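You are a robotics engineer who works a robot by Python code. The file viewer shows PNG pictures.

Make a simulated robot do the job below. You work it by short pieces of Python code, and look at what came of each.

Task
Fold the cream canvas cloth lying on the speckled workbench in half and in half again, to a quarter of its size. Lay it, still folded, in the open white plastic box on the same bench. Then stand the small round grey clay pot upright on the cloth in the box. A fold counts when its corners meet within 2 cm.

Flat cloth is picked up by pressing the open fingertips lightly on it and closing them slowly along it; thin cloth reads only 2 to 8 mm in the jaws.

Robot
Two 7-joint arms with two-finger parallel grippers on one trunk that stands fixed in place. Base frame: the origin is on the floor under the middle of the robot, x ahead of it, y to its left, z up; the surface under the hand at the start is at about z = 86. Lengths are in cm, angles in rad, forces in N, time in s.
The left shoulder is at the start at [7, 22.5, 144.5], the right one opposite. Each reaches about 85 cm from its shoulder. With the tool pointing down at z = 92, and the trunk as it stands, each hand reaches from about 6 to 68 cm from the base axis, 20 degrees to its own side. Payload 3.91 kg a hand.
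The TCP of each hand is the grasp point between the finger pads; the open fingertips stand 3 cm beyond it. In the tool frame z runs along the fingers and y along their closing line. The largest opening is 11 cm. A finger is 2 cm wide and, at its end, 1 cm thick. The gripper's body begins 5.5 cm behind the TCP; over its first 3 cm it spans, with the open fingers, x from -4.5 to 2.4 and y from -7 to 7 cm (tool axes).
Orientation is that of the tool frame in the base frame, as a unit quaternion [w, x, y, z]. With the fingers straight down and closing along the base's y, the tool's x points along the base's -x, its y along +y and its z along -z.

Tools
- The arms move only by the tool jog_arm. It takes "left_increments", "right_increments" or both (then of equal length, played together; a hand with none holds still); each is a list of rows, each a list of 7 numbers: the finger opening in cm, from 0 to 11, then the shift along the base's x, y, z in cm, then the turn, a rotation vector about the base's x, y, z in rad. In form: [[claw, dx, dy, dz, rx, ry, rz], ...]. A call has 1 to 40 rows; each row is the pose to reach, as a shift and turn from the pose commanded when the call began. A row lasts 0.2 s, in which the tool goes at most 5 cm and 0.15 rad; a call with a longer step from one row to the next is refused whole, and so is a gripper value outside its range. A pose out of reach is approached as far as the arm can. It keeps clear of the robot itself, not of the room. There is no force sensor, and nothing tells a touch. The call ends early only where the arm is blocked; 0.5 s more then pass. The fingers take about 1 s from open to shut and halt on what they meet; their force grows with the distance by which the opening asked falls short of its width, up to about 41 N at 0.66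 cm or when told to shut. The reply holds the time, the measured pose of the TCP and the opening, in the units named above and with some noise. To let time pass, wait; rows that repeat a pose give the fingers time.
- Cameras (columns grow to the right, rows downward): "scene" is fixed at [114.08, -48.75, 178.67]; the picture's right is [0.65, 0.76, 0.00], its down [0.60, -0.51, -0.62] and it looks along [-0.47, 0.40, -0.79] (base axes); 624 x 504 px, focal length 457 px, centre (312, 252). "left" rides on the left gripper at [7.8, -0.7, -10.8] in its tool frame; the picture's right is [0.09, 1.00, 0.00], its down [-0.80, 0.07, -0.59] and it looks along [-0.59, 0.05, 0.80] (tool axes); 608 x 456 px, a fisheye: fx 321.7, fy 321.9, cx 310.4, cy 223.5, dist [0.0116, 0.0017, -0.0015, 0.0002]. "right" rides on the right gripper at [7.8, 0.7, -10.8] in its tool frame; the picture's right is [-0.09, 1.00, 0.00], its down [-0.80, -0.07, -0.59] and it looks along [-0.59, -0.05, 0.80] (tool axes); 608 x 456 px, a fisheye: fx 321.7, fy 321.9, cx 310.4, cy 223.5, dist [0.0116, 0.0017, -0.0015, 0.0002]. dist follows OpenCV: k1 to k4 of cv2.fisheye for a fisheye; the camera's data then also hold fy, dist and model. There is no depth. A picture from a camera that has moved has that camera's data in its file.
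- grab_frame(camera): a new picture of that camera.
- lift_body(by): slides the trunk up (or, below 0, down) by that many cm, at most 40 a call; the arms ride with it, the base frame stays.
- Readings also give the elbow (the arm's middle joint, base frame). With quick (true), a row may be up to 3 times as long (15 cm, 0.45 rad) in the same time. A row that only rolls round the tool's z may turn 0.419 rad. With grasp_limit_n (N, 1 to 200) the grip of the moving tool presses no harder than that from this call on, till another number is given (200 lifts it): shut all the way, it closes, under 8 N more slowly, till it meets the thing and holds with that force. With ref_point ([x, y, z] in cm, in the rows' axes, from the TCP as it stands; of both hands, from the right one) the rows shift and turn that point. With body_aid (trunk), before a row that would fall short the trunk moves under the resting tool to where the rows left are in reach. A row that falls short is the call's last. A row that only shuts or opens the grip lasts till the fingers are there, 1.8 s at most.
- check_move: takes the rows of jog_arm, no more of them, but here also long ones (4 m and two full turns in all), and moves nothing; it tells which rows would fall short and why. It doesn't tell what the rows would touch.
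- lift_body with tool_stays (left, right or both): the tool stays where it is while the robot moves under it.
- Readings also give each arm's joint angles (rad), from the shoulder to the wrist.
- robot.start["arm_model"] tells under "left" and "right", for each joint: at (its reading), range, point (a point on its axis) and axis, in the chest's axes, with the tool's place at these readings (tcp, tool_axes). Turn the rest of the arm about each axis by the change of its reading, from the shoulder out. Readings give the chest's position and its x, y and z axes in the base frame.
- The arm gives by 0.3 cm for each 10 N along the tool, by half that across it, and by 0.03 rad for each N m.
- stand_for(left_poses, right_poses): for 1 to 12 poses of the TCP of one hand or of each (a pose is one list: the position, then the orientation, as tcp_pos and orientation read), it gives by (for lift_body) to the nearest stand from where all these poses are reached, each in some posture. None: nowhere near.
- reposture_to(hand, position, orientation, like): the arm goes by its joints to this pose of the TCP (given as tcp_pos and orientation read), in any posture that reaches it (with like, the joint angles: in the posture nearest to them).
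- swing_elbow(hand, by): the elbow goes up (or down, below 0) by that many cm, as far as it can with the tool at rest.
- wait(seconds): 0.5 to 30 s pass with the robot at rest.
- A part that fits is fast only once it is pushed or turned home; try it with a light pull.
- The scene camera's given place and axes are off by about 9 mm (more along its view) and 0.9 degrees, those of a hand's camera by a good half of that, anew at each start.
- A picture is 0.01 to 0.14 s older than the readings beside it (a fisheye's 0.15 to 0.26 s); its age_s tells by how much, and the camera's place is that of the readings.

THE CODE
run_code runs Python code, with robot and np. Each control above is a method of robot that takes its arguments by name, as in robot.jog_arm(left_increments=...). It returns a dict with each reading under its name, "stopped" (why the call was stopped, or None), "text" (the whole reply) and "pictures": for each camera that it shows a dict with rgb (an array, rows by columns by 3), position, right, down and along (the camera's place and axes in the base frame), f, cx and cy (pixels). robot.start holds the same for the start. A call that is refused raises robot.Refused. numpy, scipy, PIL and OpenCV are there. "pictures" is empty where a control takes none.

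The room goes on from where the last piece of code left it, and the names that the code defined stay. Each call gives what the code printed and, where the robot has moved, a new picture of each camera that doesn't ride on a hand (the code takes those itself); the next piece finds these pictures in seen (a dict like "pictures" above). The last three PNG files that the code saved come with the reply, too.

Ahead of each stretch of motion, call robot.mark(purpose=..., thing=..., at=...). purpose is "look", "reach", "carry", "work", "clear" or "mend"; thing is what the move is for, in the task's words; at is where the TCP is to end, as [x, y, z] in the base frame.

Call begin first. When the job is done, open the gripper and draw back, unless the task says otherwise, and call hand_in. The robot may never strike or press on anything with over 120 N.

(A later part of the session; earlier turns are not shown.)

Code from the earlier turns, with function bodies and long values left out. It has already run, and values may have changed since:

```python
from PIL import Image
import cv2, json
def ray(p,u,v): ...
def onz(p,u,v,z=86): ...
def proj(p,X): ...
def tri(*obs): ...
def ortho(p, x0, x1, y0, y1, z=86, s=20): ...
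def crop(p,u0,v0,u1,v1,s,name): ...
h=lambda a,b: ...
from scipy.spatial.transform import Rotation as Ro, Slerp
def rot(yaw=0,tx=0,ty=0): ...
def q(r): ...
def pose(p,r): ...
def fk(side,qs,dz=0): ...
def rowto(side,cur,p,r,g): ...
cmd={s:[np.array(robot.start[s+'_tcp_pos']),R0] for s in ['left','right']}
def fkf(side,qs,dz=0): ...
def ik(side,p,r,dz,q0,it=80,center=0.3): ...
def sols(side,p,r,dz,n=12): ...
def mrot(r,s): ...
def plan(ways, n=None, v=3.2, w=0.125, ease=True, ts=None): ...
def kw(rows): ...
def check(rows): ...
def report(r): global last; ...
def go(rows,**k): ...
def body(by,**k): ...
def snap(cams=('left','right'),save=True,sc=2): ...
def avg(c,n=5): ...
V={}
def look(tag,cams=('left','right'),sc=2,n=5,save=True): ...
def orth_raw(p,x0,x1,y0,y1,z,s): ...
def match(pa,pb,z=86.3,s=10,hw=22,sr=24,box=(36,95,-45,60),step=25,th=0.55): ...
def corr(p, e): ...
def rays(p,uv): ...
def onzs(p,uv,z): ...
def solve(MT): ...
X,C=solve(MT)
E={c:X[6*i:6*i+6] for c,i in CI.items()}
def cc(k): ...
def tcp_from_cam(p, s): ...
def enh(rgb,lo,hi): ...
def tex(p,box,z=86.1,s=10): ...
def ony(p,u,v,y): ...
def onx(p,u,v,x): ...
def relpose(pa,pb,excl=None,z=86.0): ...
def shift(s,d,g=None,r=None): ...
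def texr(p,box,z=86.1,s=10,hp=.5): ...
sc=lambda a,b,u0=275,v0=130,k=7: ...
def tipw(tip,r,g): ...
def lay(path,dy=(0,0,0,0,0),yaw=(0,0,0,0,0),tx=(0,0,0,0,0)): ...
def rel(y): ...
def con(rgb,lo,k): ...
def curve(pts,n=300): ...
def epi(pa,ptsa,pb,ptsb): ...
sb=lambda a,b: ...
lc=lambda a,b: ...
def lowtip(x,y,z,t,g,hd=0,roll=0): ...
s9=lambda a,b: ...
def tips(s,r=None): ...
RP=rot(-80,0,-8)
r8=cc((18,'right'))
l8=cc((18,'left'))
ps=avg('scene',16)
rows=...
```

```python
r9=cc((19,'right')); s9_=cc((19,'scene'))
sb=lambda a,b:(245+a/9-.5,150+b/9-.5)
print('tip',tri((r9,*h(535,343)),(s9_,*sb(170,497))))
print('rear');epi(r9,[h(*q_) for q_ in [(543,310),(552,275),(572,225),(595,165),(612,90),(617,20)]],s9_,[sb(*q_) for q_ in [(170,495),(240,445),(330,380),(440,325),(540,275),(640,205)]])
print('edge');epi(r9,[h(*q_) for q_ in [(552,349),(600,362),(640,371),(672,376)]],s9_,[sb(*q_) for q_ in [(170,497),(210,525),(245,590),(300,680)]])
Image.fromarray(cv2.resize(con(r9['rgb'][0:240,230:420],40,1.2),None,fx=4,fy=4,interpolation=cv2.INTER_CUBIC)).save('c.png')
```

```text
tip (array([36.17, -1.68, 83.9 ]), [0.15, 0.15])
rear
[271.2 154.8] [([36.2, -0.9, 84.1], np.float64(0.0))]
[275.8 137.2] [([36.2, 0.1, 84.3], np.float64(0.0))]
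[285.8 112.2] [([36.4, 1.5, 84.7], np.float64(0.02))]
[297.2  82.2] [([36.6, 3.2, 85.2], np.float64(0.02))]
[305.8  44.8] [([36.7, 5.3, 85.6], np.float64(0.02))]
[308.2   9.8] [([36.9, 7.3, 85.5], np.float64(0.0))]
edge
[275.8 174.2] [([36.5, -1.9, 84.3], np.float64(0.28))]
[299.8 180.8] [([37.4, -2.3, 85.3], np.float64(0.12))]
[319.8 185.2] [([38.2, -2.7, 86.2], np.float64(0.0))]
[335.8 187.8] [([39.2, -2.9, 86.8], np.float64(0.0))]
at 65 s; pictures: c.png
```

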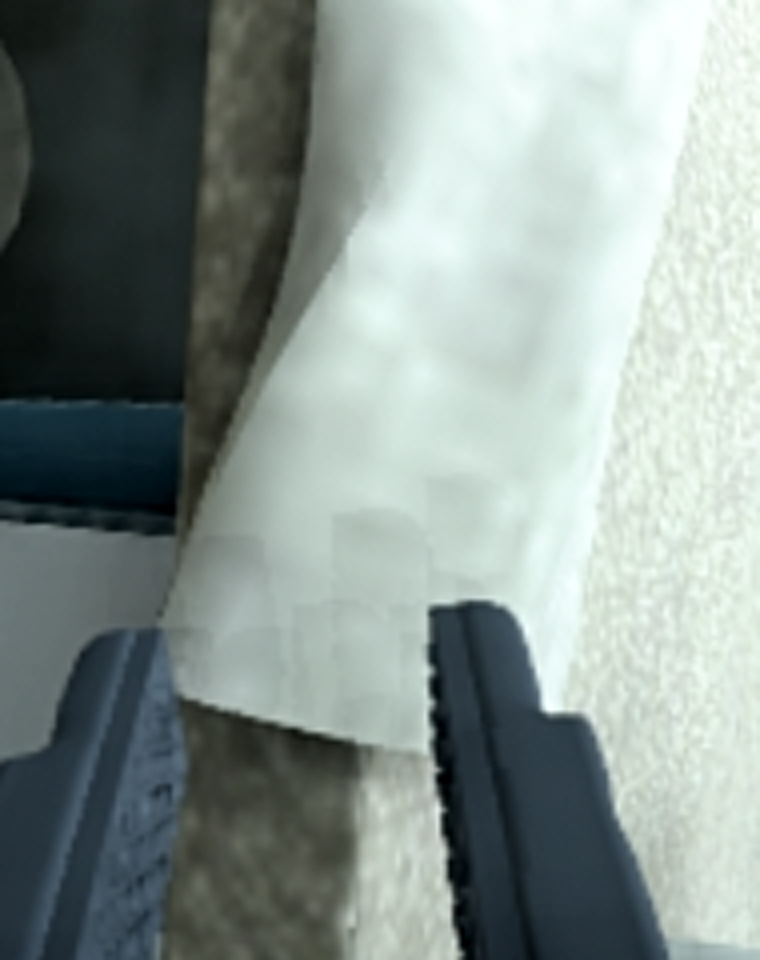

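```python
r9=corr(avg('right',20),E['right'])
# reference texture of the flat cloth (material coordinates = its place at the start)
MB=(44,79,-13,23)
def rawg(p,X):
    uv=proj(p,X.reshape(-1,3)).reshape(*X.shape[:2],2).astype(np.float32)
    g=p['rgb'].astype(np.float32); g=g[...,0]*.5+g[...,2]*.5
    return cv2.remap(g,uv[...,0],uv[...,1],cv2.INTER_CUBIC),uv
def hp(im,m,s=10,lo=.13,hi=.6):
    m=m.astype(np.float32); b=lambda a,sg:cv2.GaussianBlur(a*m,(0,0),sg*s)/np.maximum(cv2.GaussianBlur(m,(0,0),sg*s),1e-3)
    return np.clip((b(im,lo)-b(im,hi))*m,-5,5)
xs=79-np.arange(350)/10; ys=23-np.arange(360)/10; Xg,Yg=np.meshgrid(xs,ys,indexing='ij'); G=np.stack([Xg,Yg,np.full_like(Xg,86.1)],-1)
inside=(Xg>47.6)&(Xg<76.3)&(Yg>-9.3)&(Yg<19.1)
acc=np.zeros(Xg.shape); wt=np.zeros(Xg.shape)
for k in [(1,'left'),(1,'right'),(2,'left'),(2,'right'),(0,'right'),(3,'right')]:
    p=C[k] if k in C else cc(k)
    im,uv=rawg(p,G); m=(im>150)&inside&(uv[...,1]>1)&(uv[...,1]<240)&(uv[...,0]>1)&(uv[...,0]<606)
    m=cv2.erode(m.astype(np.uint8),np.ones((9,9),np.uint8))>0; w_=1/np.linalg.norm(G-p['position'],axis=-1)**2
    t_=hp(im,m); t_/=t_[m].std(); acc+=t_*w_*m; wt+=w_*m
REF=(acc/np.maximum(wt,1e-9)).astype(np.float32)
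def matloc(p,u,v,X0,hw=13,slopes=range(-50,51,10),yaws=(-12,-6,0,6,12),rolls=(-20,0,20),flip=False,zs=(0,)):
    o,d=ray(p,u,v); best=[]
    for dz_ in zs:
      Xc=o+d*(np.dot(np.array(X0)-o,d)+dz_)
      for sl in slopes:
        for yw in yaws:
          for ro in rolls:
            Rm=(Ro.from_euler('y',-sl,degrees=True)*Ro.from_euler('x',ro,degrees=True)*Ro.from_euler('z',yw,degrees=True)).as_matrix()
            a=(hw+6-np.arange(2*hw+13))/10; A_,B_=np.meshgrid(a,a,indexing='ij')
            im,uv=rawg(p,Xc+A_[...,None]*Rm[:,0]+B_[...,None]*Rm[:,1])
            t_=hp(im,im>120)[6:-6,6:-6].astype(np.float32)
            c=cv2.matchTemplate(REF,t_,cv2.TM_CCOEFF_NORMED); c[~np.isfinite(c)]=0; c[c>.995]=0; i,j=np.unravel_index(c.argmax(),c.shape)
            best.append((round(float(c.max()),2),round(xs[i+hw],1),round(ys[j+hw],1),sl,yw,ro))
    return [tuple(float(x) for x in b) for b in sorted(best,reverse=True)[:3]]
for q_,X0 in [((660,50),[38.5,6,86.8]),((670,120),[38.5,4,86.8]),((650,190),[38,2,86.3]),((610,270),[37.3,0,85.5]),((730,60),[41,6,88]),((720,200),[41,1.5,88])]:
    print(q_,matloc(r9,*h(*q_),X0,slopes=range(-10,61,10)))
Image.fromarray(cv2.resize(np.clip(128+REF*50,0,255).astype(np.uint8),None,fx=2,fy=2)).save('a.png')
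Image.fromarray(con(ortho(cc((19,'scene')),32,58,-10,32,86.2,s=26),100,1.6)).save('b.png')
```

```text
(660, 50) [(0.71, 63.7, -5.5, 30.0, 12.0, 0.0), (0.7, 66.9, -3.9, -10.0, 0.0, 0.0), (0.69, 66.9, -3.9, -10.0, 6.0, 0.0)]
(670, 120) [(0.76, 50.8, 15.9, 0.0, 0.0, -20.0), (0.76, 50.7, 15.8, 0.0, 6.0, -20.0), (0.75, 53.1, 8.6, 30.0, 6.0, 20.0)]
(650, 190) [(0.7, 67.5, 2.9, 60.0, 12.0, 20.0), (0.7, 67.5, 2.9, 60.0, 12.0, 0.0), (0.7, 67.5, 2.9, 60.0, 12.0, -20.0)]
(610, 270) [(0.72, 60.3, 1.0, 10.0, 12.0, 20.0), (0.71, 64.0, -6.6, 50.0, -12.0, -20.0), (0.71, 64.0, -6.7, 60.0, -12.0, 20.0)]
(730, 60) [(0.84, 62.6, -4.7, 60.0, -6.0, -20.0), (0.83, 67.2, -0.1, 20.0, -12.0, 0.0), (0.83, 62.6, -4.7, 60.0, 0.0, -20.0)]
(720, 200) [(0.79, 61.3, -8.6, -10.0, 6.0, -20.0), (0.75, 61.5, -8.6, -10.0, 0.0, -20.0), (0.75, 61.3, -8.6, -10.0, 12.0, -20.0)]
at 65 s; pictures: a.png, b.png
```

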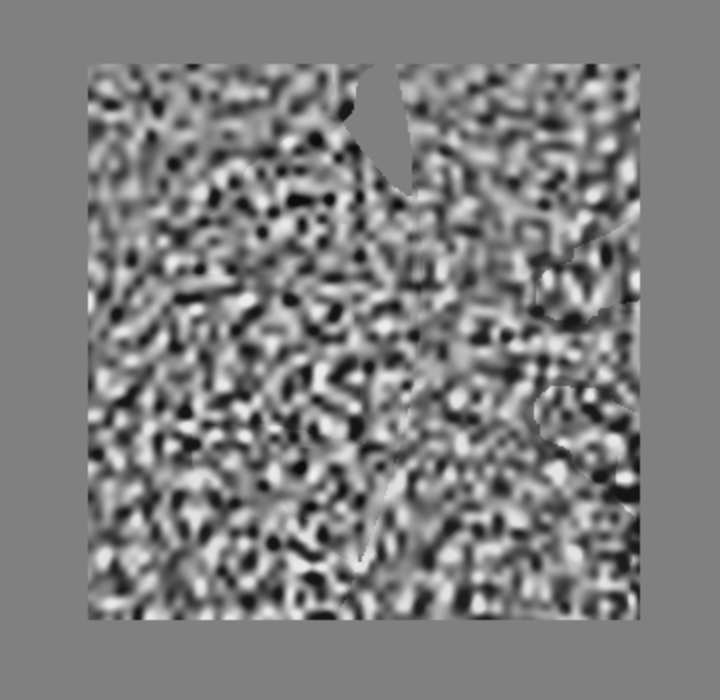

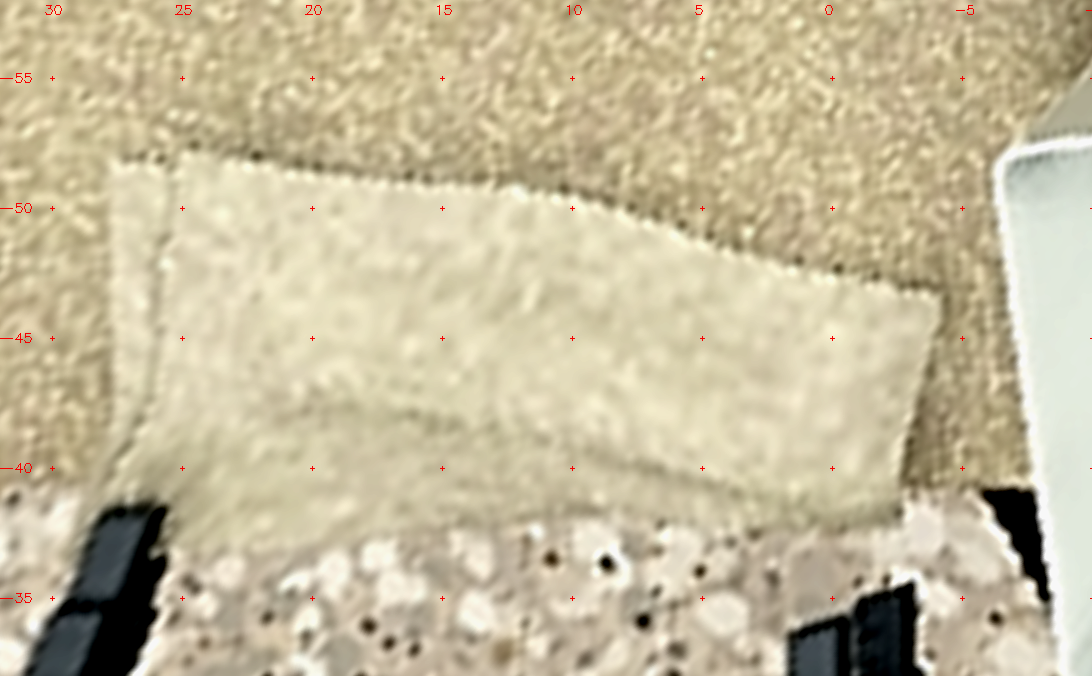

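```python
off=np.array([.26,.43,-.19])
def lt(x,y,z,t,g,hd): return lowtip(x+off[0],y+off[1],z+off[2],t,g,hd)
for t,hd in [(72,24),(68,22),(62,18)]:
    rows=plan({'right':[lt(33.9,-1.1,83.2,t,6.3,hd),lt(35.2,-0.7,82.3,t,6.3,hd),lt(36.9,-0.1,82.3,t,6.3,hd),lt(36.85,-0.1,82.9,t,6.0,hd),lt(36.2,-0.2,84.3,t,4.6,hd),lt(36.1,-0.2,85.5,t,2.8,hd),lt(36.3,-0.2,86.1,t,1.5,hd)]},ts=[3,1,2,1,2,2,2],ease=False)
    print(t,hd,end=' ')
    if 'every row' in check(rows):
        robot.mark(purpose='mend',thing='cream canvas cloth',at=[33.7,-1.2,87.5])
        go(rows); print(tips('right'))
        look(20,('right',),n=6); look(20,('scene',),n=14,save=False)
        Image.fromarray(cv2.resize(con(V[20,'scene']['rgb'][150:240,245:385],70,1.4),None,fx=9,fy=9,interpolation=cv2.INTER_CUBIC)).save('b.png')
        break
```

```text
72 24 13 rows: every row is in reach
t 68.8 stopped None chest [0.19, 0.05, 134.56]
left pos [37.58, 24.99, 89.75] err [-0.02 -0.01  0.32] roterr(deg) [-0.1   0.17  0.22] open 0.32 q [0.789, 1.159, -2.124, 2.07, 0.887, -0.778, -0.452] el [15.71, 49.53, 123.73]
right pos [34.21, -1.44, 87.64] err [ 0.04 -0.6   0.09] roterr(deg) [ 0.04 -0.12 -0.29] open 1.52 q [-0.276, 0.496, -1.082, 1.754, 0.7, -0.009, 1.803] el [0.46, -35.3, 107.95]
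[array([36.61, -0.39, 86.  ]), array([37.04, -0.2 , 87.44])]
at 69 s; pictures: scene, right.png, b.png
```

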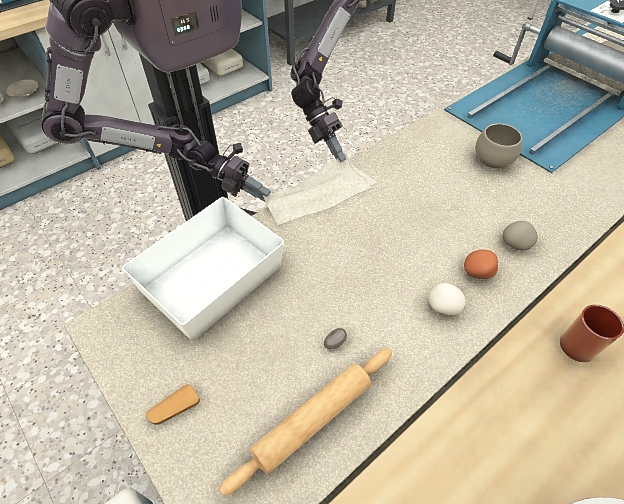

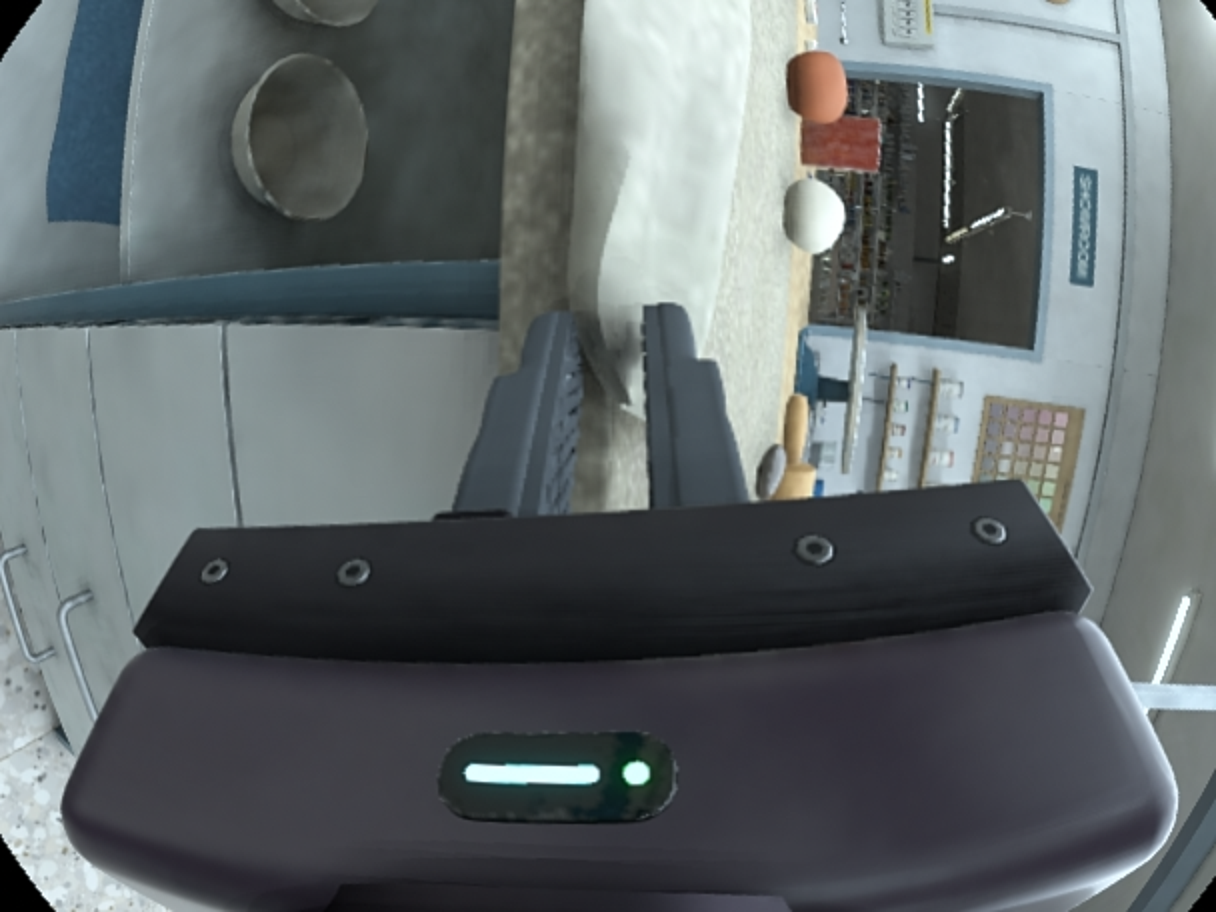

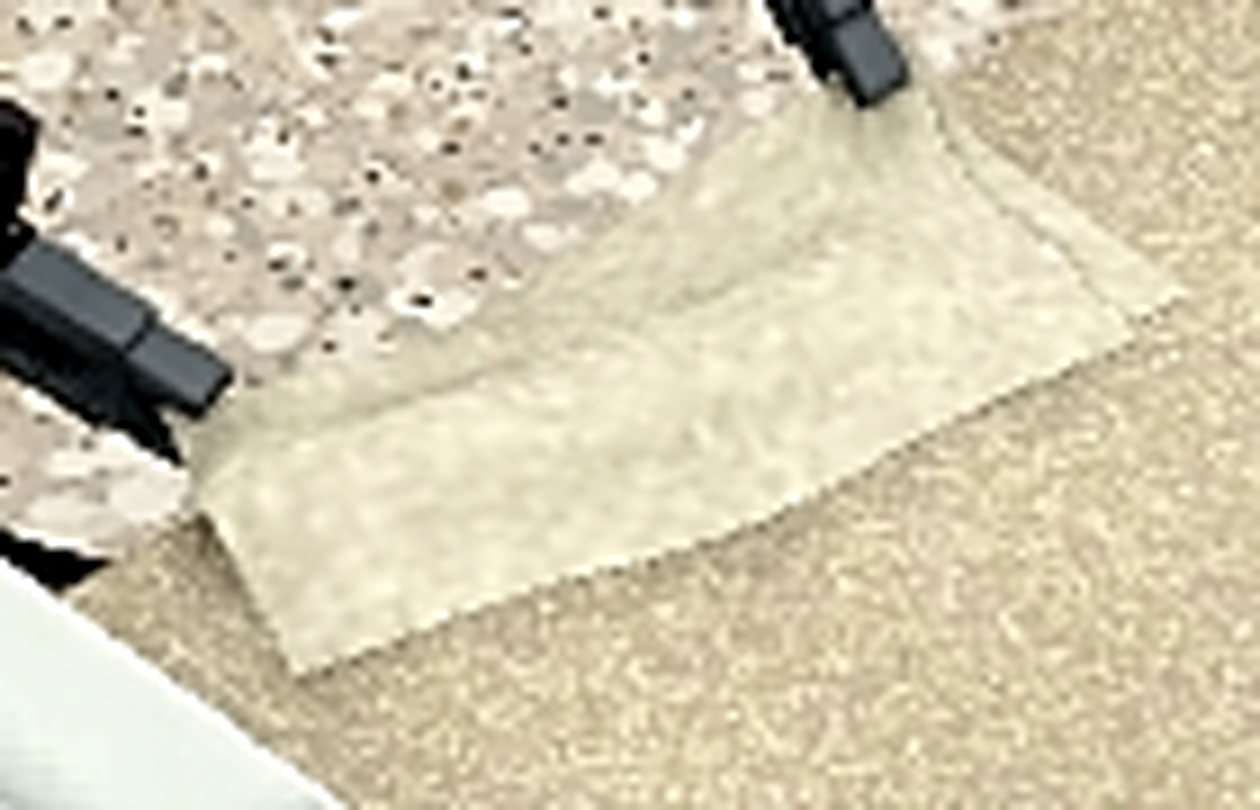

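```python
r0=corr(avg('right',16),E['right']); s0=cc((20,'scene'))
print('tip',tri((r0,*h(618,404)),(s0,*sb(175,432))))
print('rear');epi(r0,[h(*q_) for q_ in [(612,380),(602,340),(598,290),(605,240),(625,170)]],s0,[sb(*q_) for q_ in [(175,430),(240,385),(330,360),(440,325),(540,275),(640,205)]])
R_=mrot(last,'right'); tp=np.array(last['right_tcp_pos'])
print([R_.inv().apply(np.array(X_)-tp) for X_ in [tri((r0,*h(618,404)),(s0,*sb(175,432)))[0]]])
Image.fromarray(cv2.resize(con(r0['rgb'][60:260,240:390],40,1.3),None,fx=5,fy=5,interpolation=cv2.INTER_CUBIC)).save('c.png')
```

```text
tip (array([36.58, -1.5 , 86.95]), [0.18, 0.18])
rear
[305.8 189.8] [([36.4, -1.1, 86.8], np.float64(0.0))]
[300.8 169.8] [([36.1, -0.1, 86.6], np.float64(0.02))]
[298.8 144.8] [([35.9, 1.1, 86.5], np.float64(0.02))]
[302.2 119.8] [([36.1, 2.3, 86.6], np.float64(0.0))]
[312.2  84.8] [([36.9, 4.1, 86.7], np.float64(0.0))]
[array([-1.  , -0.  ,  2.26])]
at 69 s; pictures: c.png
```

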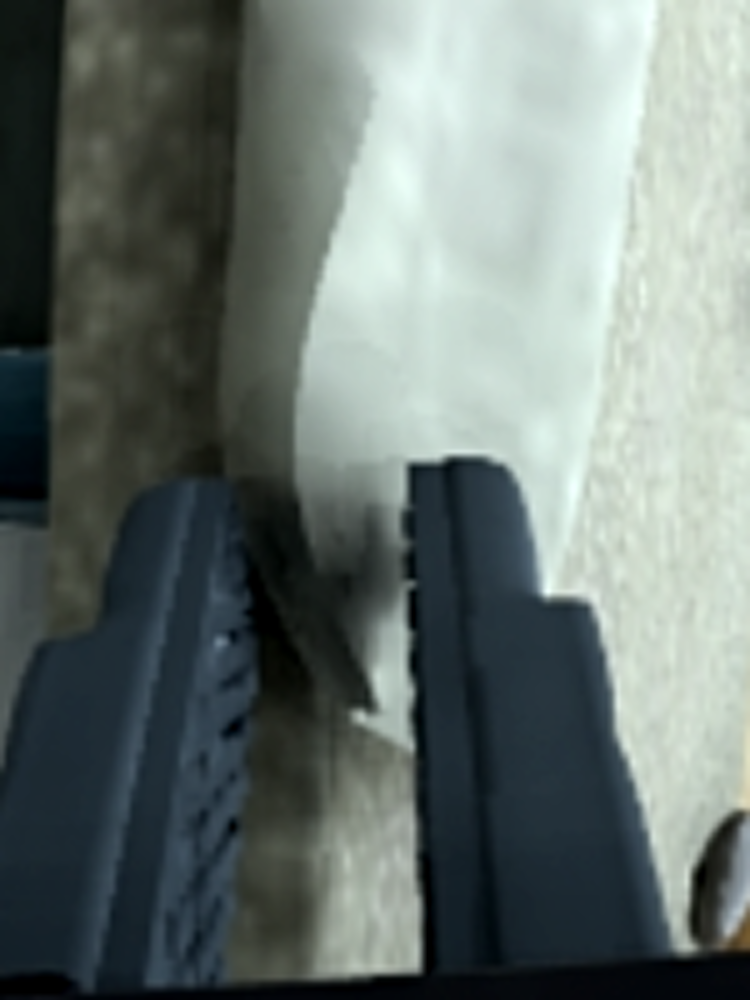

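```python
ax=cmd['right'][1].apply([0,0,1])
d=ax*0.45+np.array([0,0.15,0.15])
go({'right':np.array([np.r_[1.1,d,0,0,0],np.r_[0.5,d,0,0,0],np.r_[0,d,0,0,0]])})
look(21,('right',),n=6)
```

```text
t 69.9 stopped None chest [0.2, 0.05, 134.56]
left pos [37.58, 24.99, 89.75] err [-0.02 -0.01  0.32] roterr(deg) [-0.1   0.17  0.22] open 0.32 q [0.789, 1.159, -2.124, 2.07, 0.887, -0.778, -0.452] el [15.71, 49.53, 123.73]
right pos [34.57, -1.15, 87.58] err [ 0.01 -0.64  0.02] roterr(deg) [-0.03 -0.07 -0.32] open 0.24 q [-0.267, 0.487, -1.079, 1.749, 0.691, -0.017, 1.799] el [0.66, -35.1, 107.95]
at 70 s; pictures: scene, right.png
```

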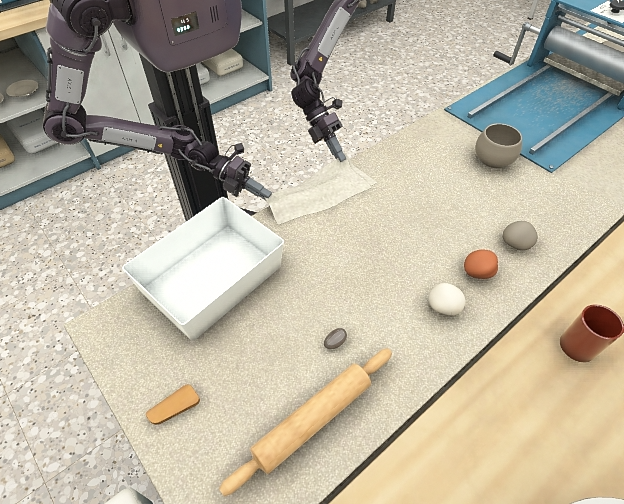

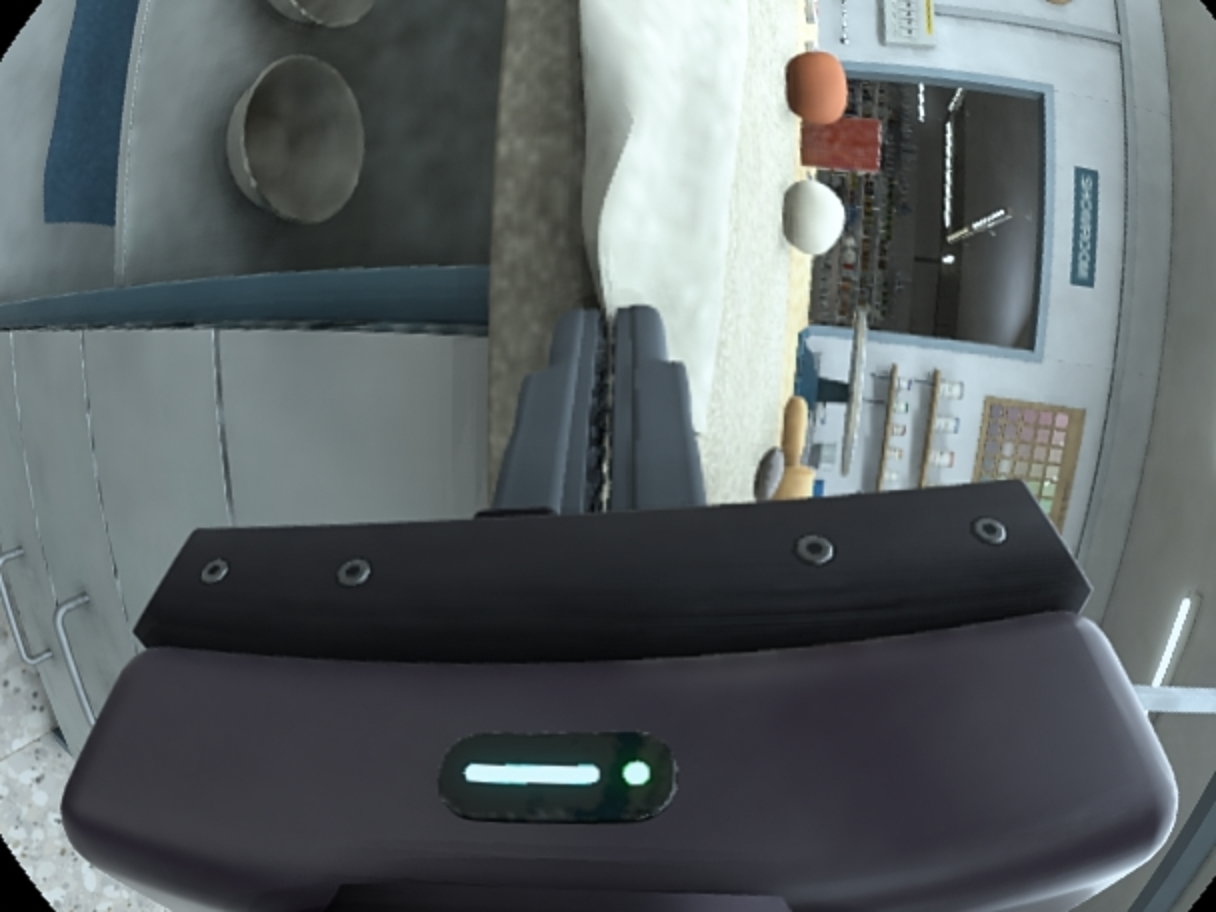

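```python
def hr(t,hd): return Ro.from_euler('z',hd,degrees=True)*rot(-90,0,-t)
rows=plan({'left':[tipw([41,25.3,92.3],hr(42,0),0),tipw([47,25.6,99],hr(28,0),0),tipw([57,25.7,102],hr(18,0),0)],
           'right':[tipw([39.8,0.3,92],hr(55,18),0),tipw([47,0.2,99],hr(32,12),0),tipw([57,0.1,102],hr(18,8),0)]},v=2.2,w=.11)
if 'every row' in check(rows):
    robot.mark(purpose='mend',thing='cream canvas cloth',at=[56,25.7,105])
    go(rows); print(tips('right'),tips('left'))
    look(22,('left','right'),n=6); look(22,('scene',),n=14,save=False)
    Image.fromarray(cv2.resize(con(V[22,'scene']['rgb'][130:250,275:425],90,1.6),None,fx=8,fy=8,interpolation=cv2.INTER_CUBIC)).save('b.png')
```

```text
16 rows: every row is in reach
t 73.6 stopped None chest [0.65, 0.15, 134.37]
left pos [56.19, 25.46, 105.04] err [ 0.12 -0.24  0.19] roterr(deg) [ 0.09 -0.14 -0.07] open 0.32 q [1.491, 0.916, -1.583, 1.672, -1.26, -0.272, 0.714] el [27.1, 45.0, 133.06]
right pos [56.31, -0.43, 104.75] err [ 0.23 -0.4  -0.1 ] roterr(deg) [-0.14  0.04  0.11] open 0.23 q [0.611, -0.047, -0.787, 1.482, 1.045, -1.81, 1.183] el [25.16, -19.92, 111.17]
[array([ 57.12,  -0.32, 101.86]), array([ 57.33,  -0.29, 101.93])] [array([ 56.97,  25.46, 102.14]), array([ 57.28,  25.46, 102.24])]
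at 75 s; pictures: scene, left.png, right.png, b.png
```

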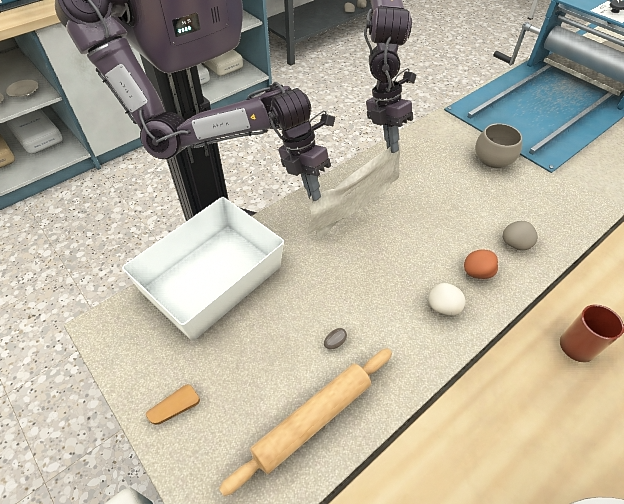

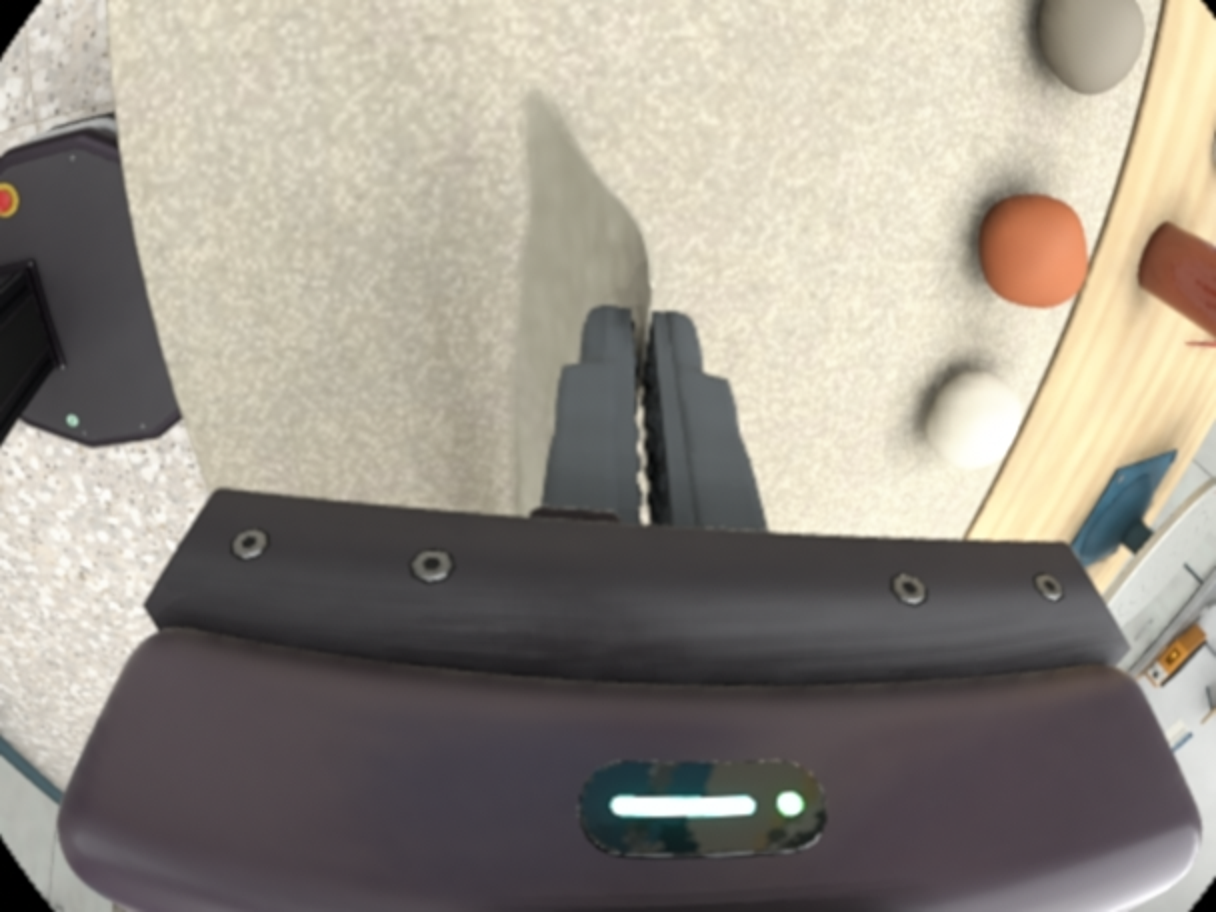

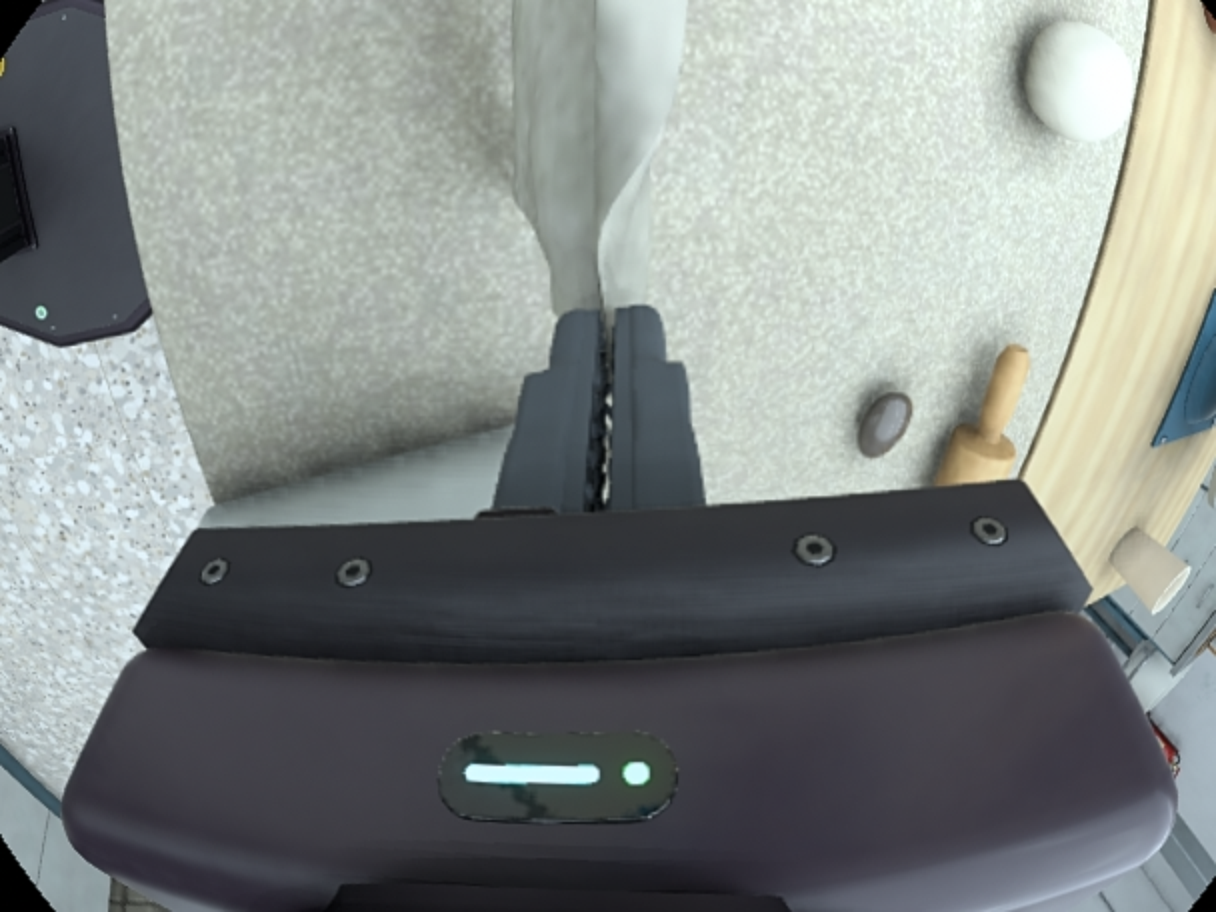

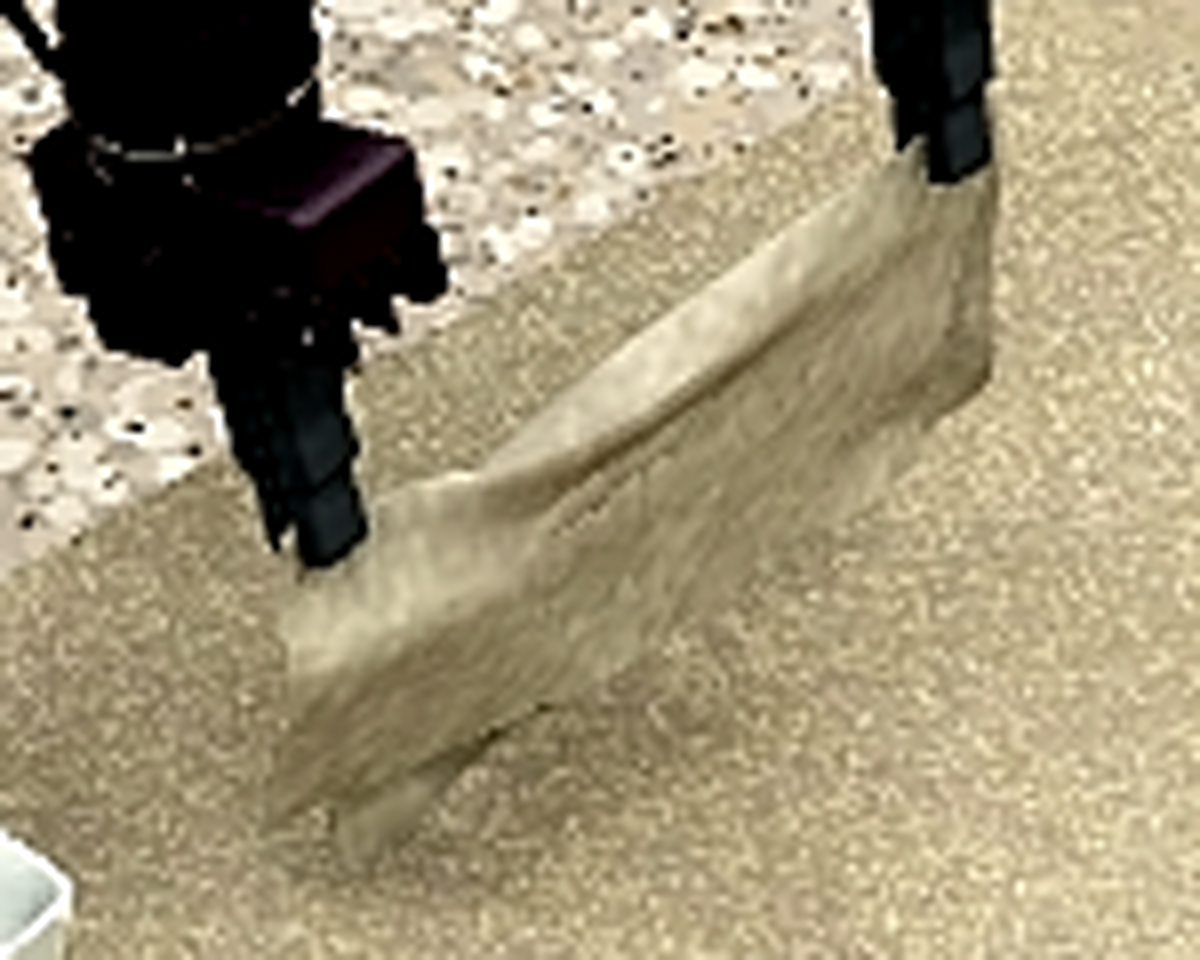

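```python
ps=corr(avg('scene',30),E['scene']); s2=lambda a,b:(275+a/8-.5,130+b/8-.5)
for nm,q_ in [('topR',(265,835)),('botR',(345,872)),('topL',(945,345)),('botL',(992,378))]:
    print(nm,[onx(ps,*s2(*q_),x) for x in [56,57,58]])
l2=cc((22,'left')); print('botL',tri((l2,*h(530,90)),(ps,*s2(992,378))))
Image.fromarray(cv2.resize(con(ps['rgb'][185:250,295:375],110,2.4),None,fx=14,fy=14,interpolation=cv2.INTER_CUBIC)).save('b.png')
r2=corr(avg('right',16),E['right'])
Image.fromarray(cv2.resize(con(r2['rgb'][0:220,220:390],110,2),None,fx=5,fy=5,interpolation=cv2.INTER_CUBIC)).save('c.png')
```

```text
topR [array([56.  , -1.63, 89.05]), array([57.  , -2.45, 90.57]), array([58.  , -3.27, 92.09])]
botR [array([56.  ,  1.78, 84.56]), array([57.  ,  0.9 , 86.16]), array([58.  ,  0.03, 87.76])]
topL [array([56.  , 28.94, 91.97]), array([57.  , 27.6 , 93.45]), array([58.  , 26.26, 94.92])]
botL [array([56.  , 32.03, 88.62]), array([57.  , 30.63, 90.15]), array([58.  , 29.23, 91.68])]
botL (array([56.94, 30.37, 90.27]), [0.2, 0.2])
at 75 s; pictures: b.png, c.png
```

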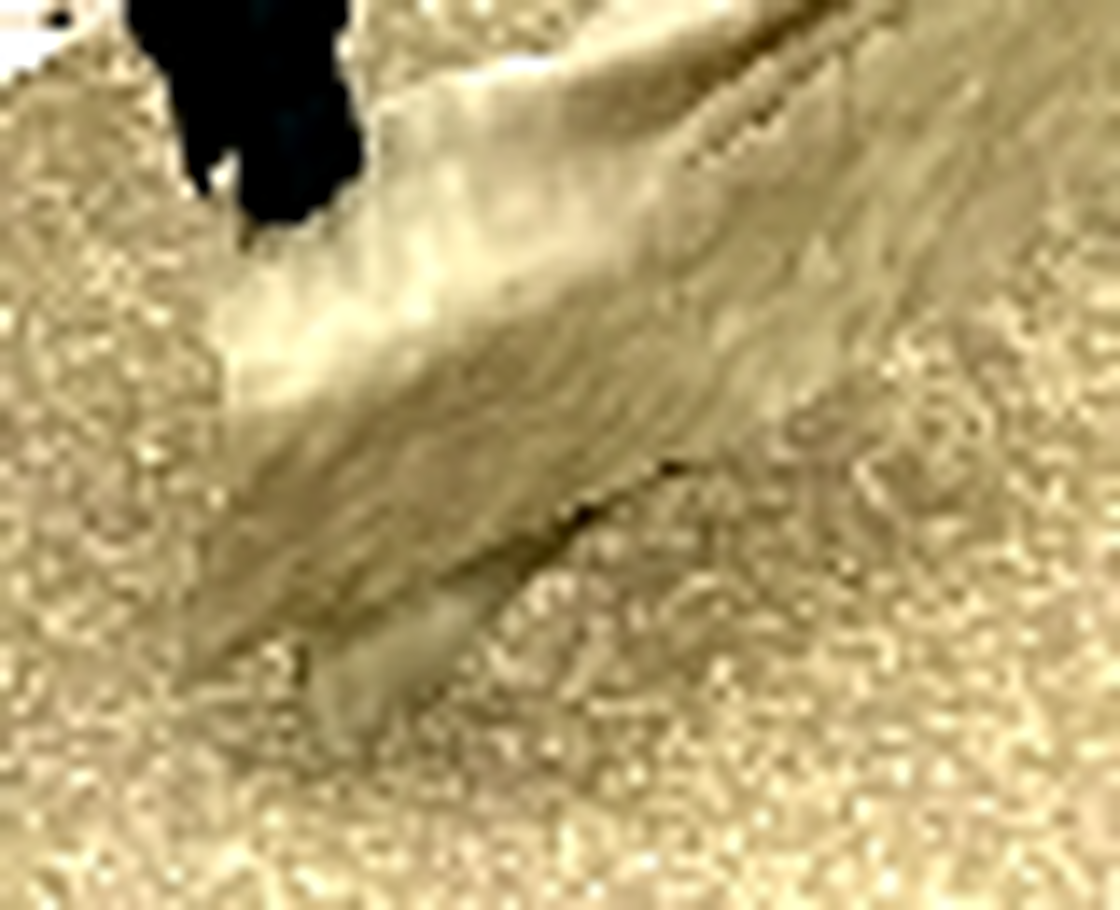

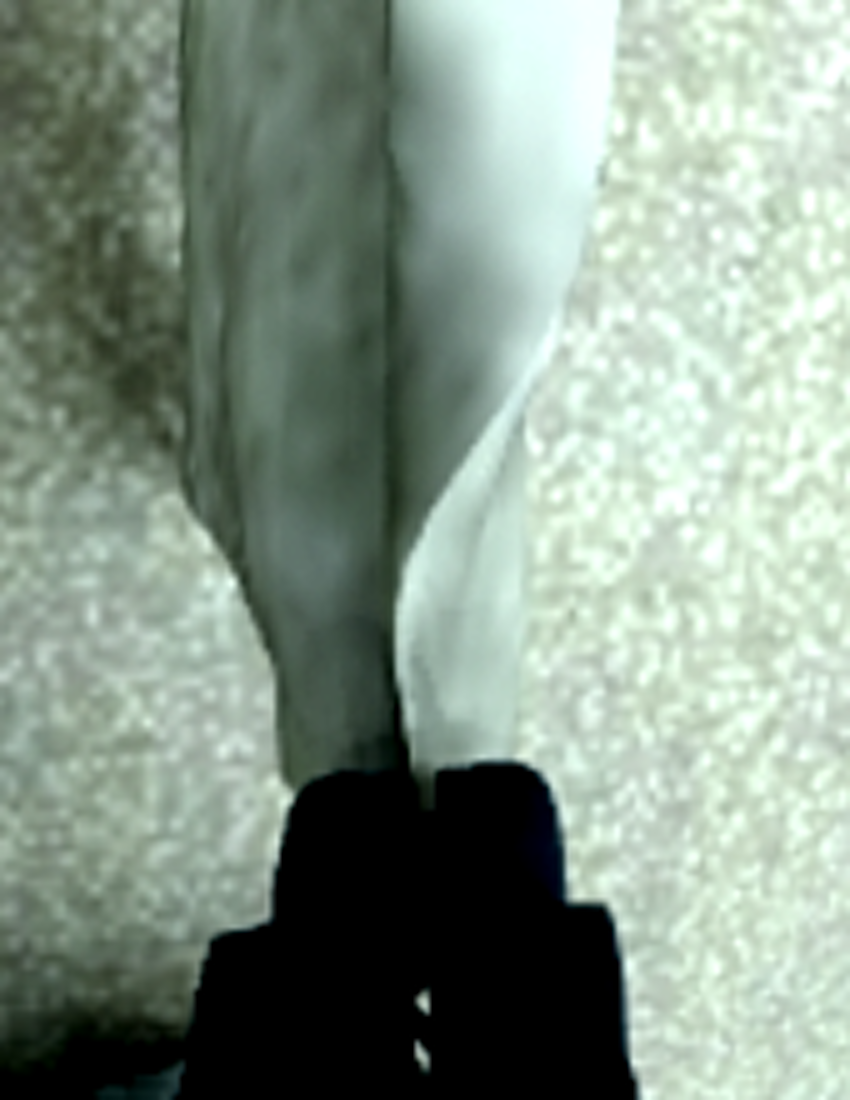

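```python
path=[(54.5,100.8,22),(51,96,32),(47.5,91,43),(45,88.1,50),(43.8,87.3,53)]
rows=plan({'left':[tipw([x,25.7,z],hr(t,0),0) for x,z,t in path],
           'right':[tipw([x+0.8*i/4,0.2,z+.1],hr(t,9),0) for i,(x,z,t) in enumerate(path)]},v=1.6,w=.07)
if 'every row' in check(rows):
    robot.mark(purpose='work',thing='cream canvas cloth',at=[41.4,25.7,89.2])
    go(rows); print(tips('right'),tips('left'))
    look(23,('left','right'),n=4); look(23,('scene',),n=14,save=False)
    Image.fromarray(con(ortho(cc((23,'scene')),36,66,-10,36,86.2,s=24),100,1.6)).save('b.png')
```

```text
16 rows: every row is in reach
t 78.9 stopped None chest [0.34, 0.18, 134.49]
left pos [41.27, 25.57, 89.47] err [-0.13 -0.13  0.36] roterr(deg) [ 0.04 -0.09 -0.07] open 0.32 q [0.88, 1.121, -2.154, 1.981, 0.827, -0.757, -0.358] el [17.38, 48.77, 124.34]
right pos [42.25, -0.56, 89.22] err [ 0.02 -0.39  0.01] roterr(deg) [-0.04  0.19 -0.04] open 0.24 q [-0.298, 0.093, -0.771, 1.789, 0.665, -0.513, 1.478] el [-0.01, -23.83, 105.33]
[array([44.54, -0.2 , 87.31]), array([44.68, -0.18, 87.5 ])] [array([43.57, 25.57, 87.54]), array([43.76, 25.57, 87.8 ])]
at 79 s; pictures: scene, left.png, right.png, b.png
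```

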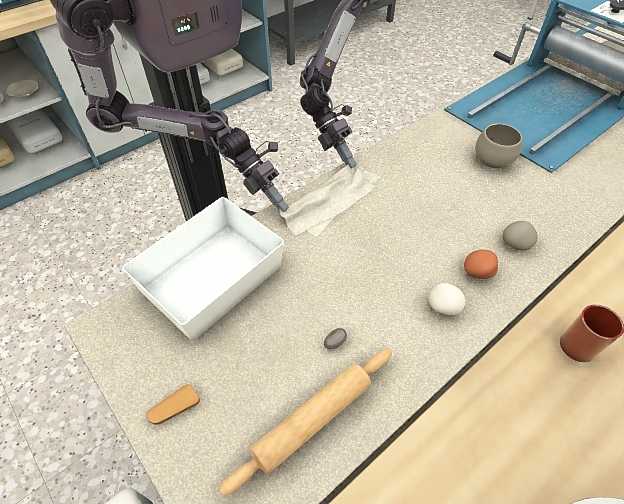

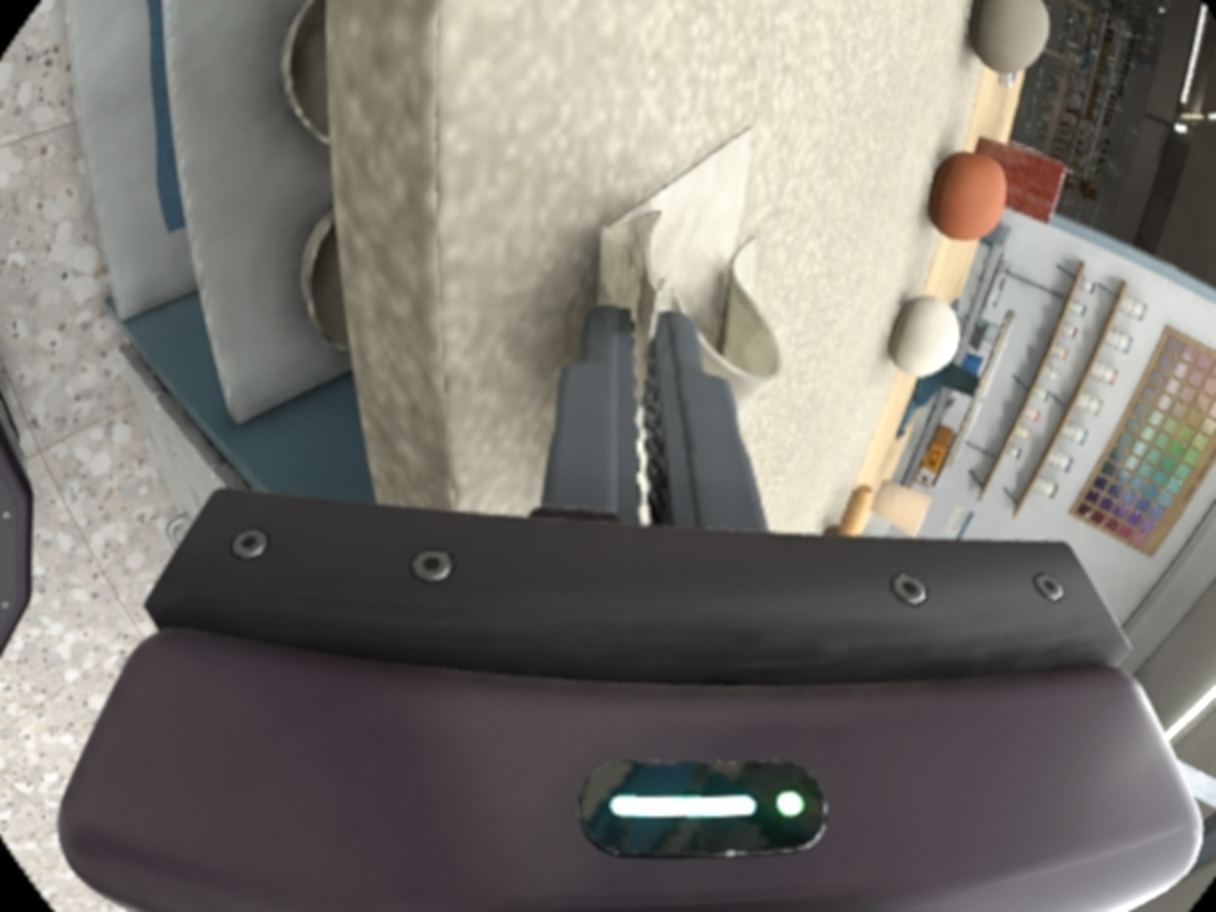

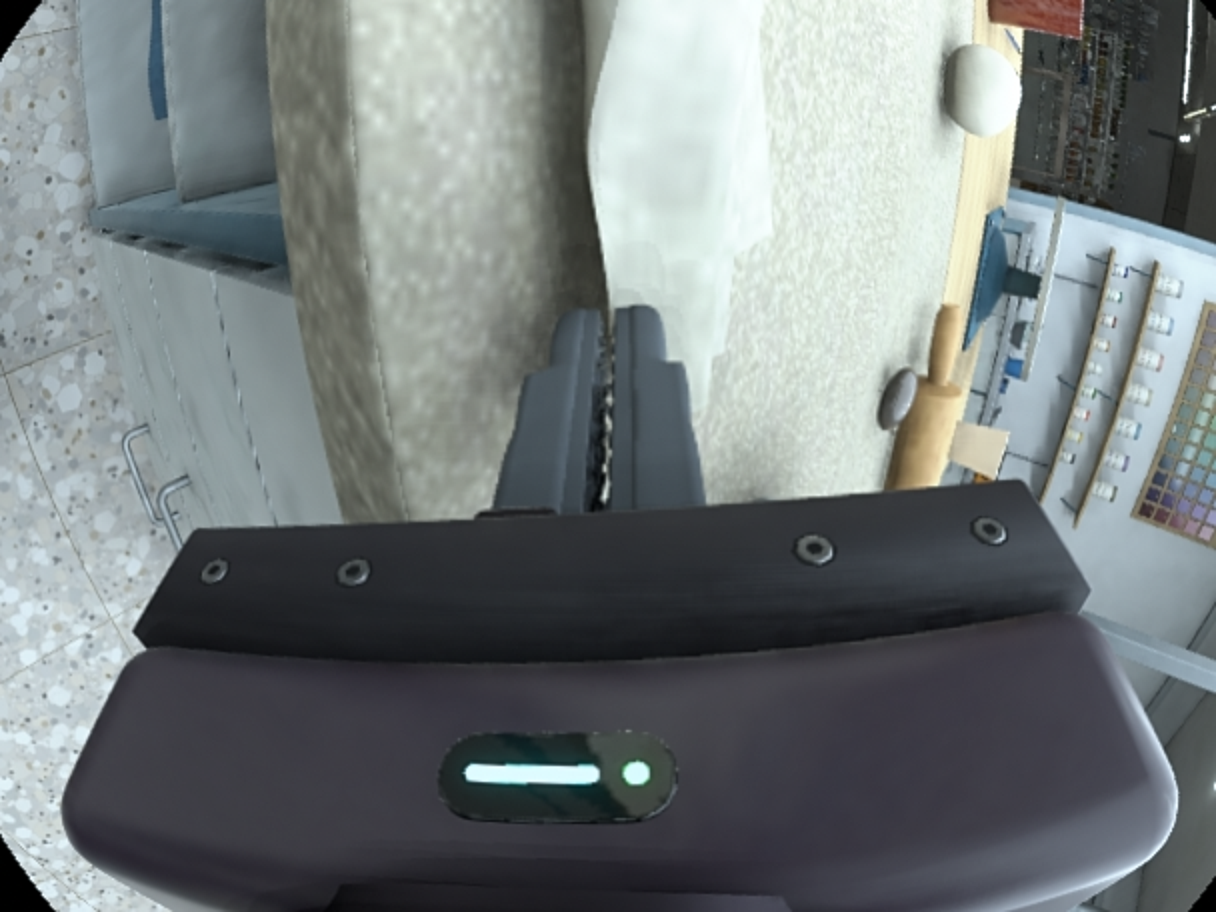

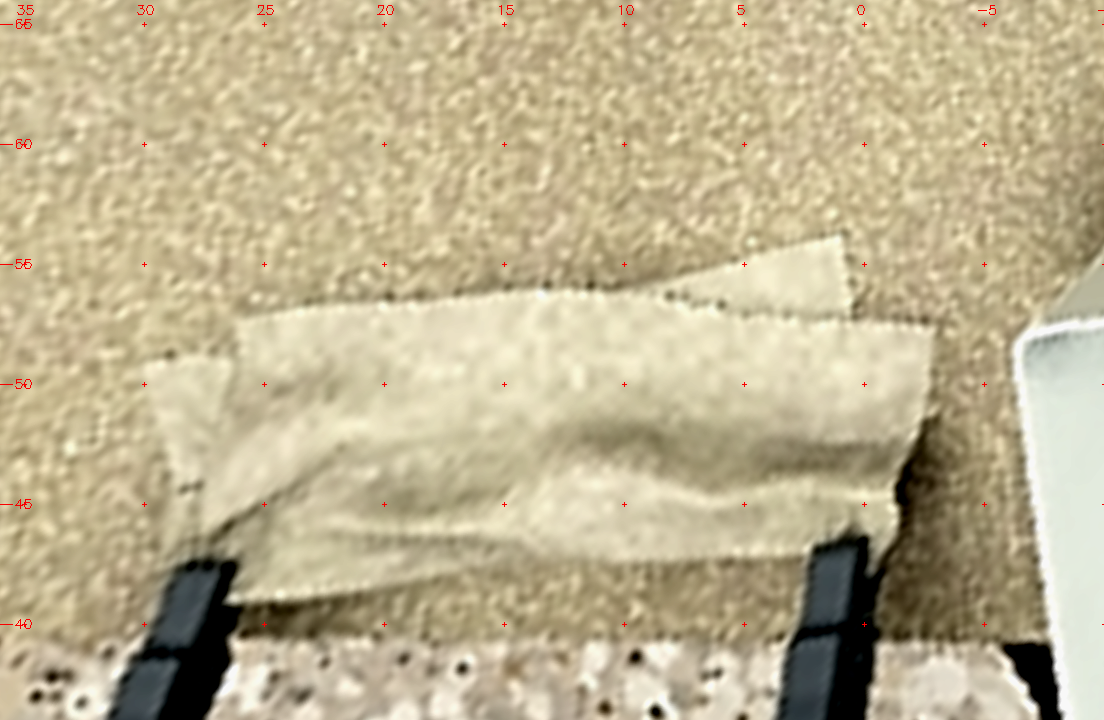

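```python
rows=plan({'left':[tipw([37.6,25.9,86.9],hr(60,0),0)],'right':[tipw([39.2,0.1,87.3],hr(60,14),0)]},v=1.0)
if 'every row' in check(rows):
    robot.mark(purpose='work',thing='cream canvas cloth',at=[35,25.9,88.5])
    go(rows); print(tips('right'),tips('left'))
    look(24,('left',),n=4); look(24,('scene',),n=14,save=False)
    Image.fromarray(con(ortho(cc((24,'scene')),32,62,-10,36,86.2,s=24),100,1.6)).save('b.png')
```

```text
9 rows: every row is in reach
t 81.2 stopped None chest [0.14, 0.2, 134.55]
left pos [34.95, 25.84, 88.65] err [-0.05 -0.06  0.25] roterr(deg) [-0.13 -0.16 -0.26] open 0.34 q [0.51, 1.073, -2.042, 1.944, 1.257, -0.567, -0.663] el [14.09, 48.32, 120.09]
right pos [36.7, -0.95, 88.7] err [ 0.02 -0.42 -0.1 ] roterr(deg) [-0.1   0.24 -0.06] open 0.23 q [-0.436, 0.237, -0.822, 1.855, 0.621, -0.286, 1.536] el [-4.19, -27.89, 107.02]
[array([39.16, -0.34, 87.09]), array([39.27, -0.31, 87.29])] [array([37.47, 25.82, 87.01]), array([37.64, 25.82, 87.3 ])]
at 81 s; pictures: scene, left.png, b.png
```

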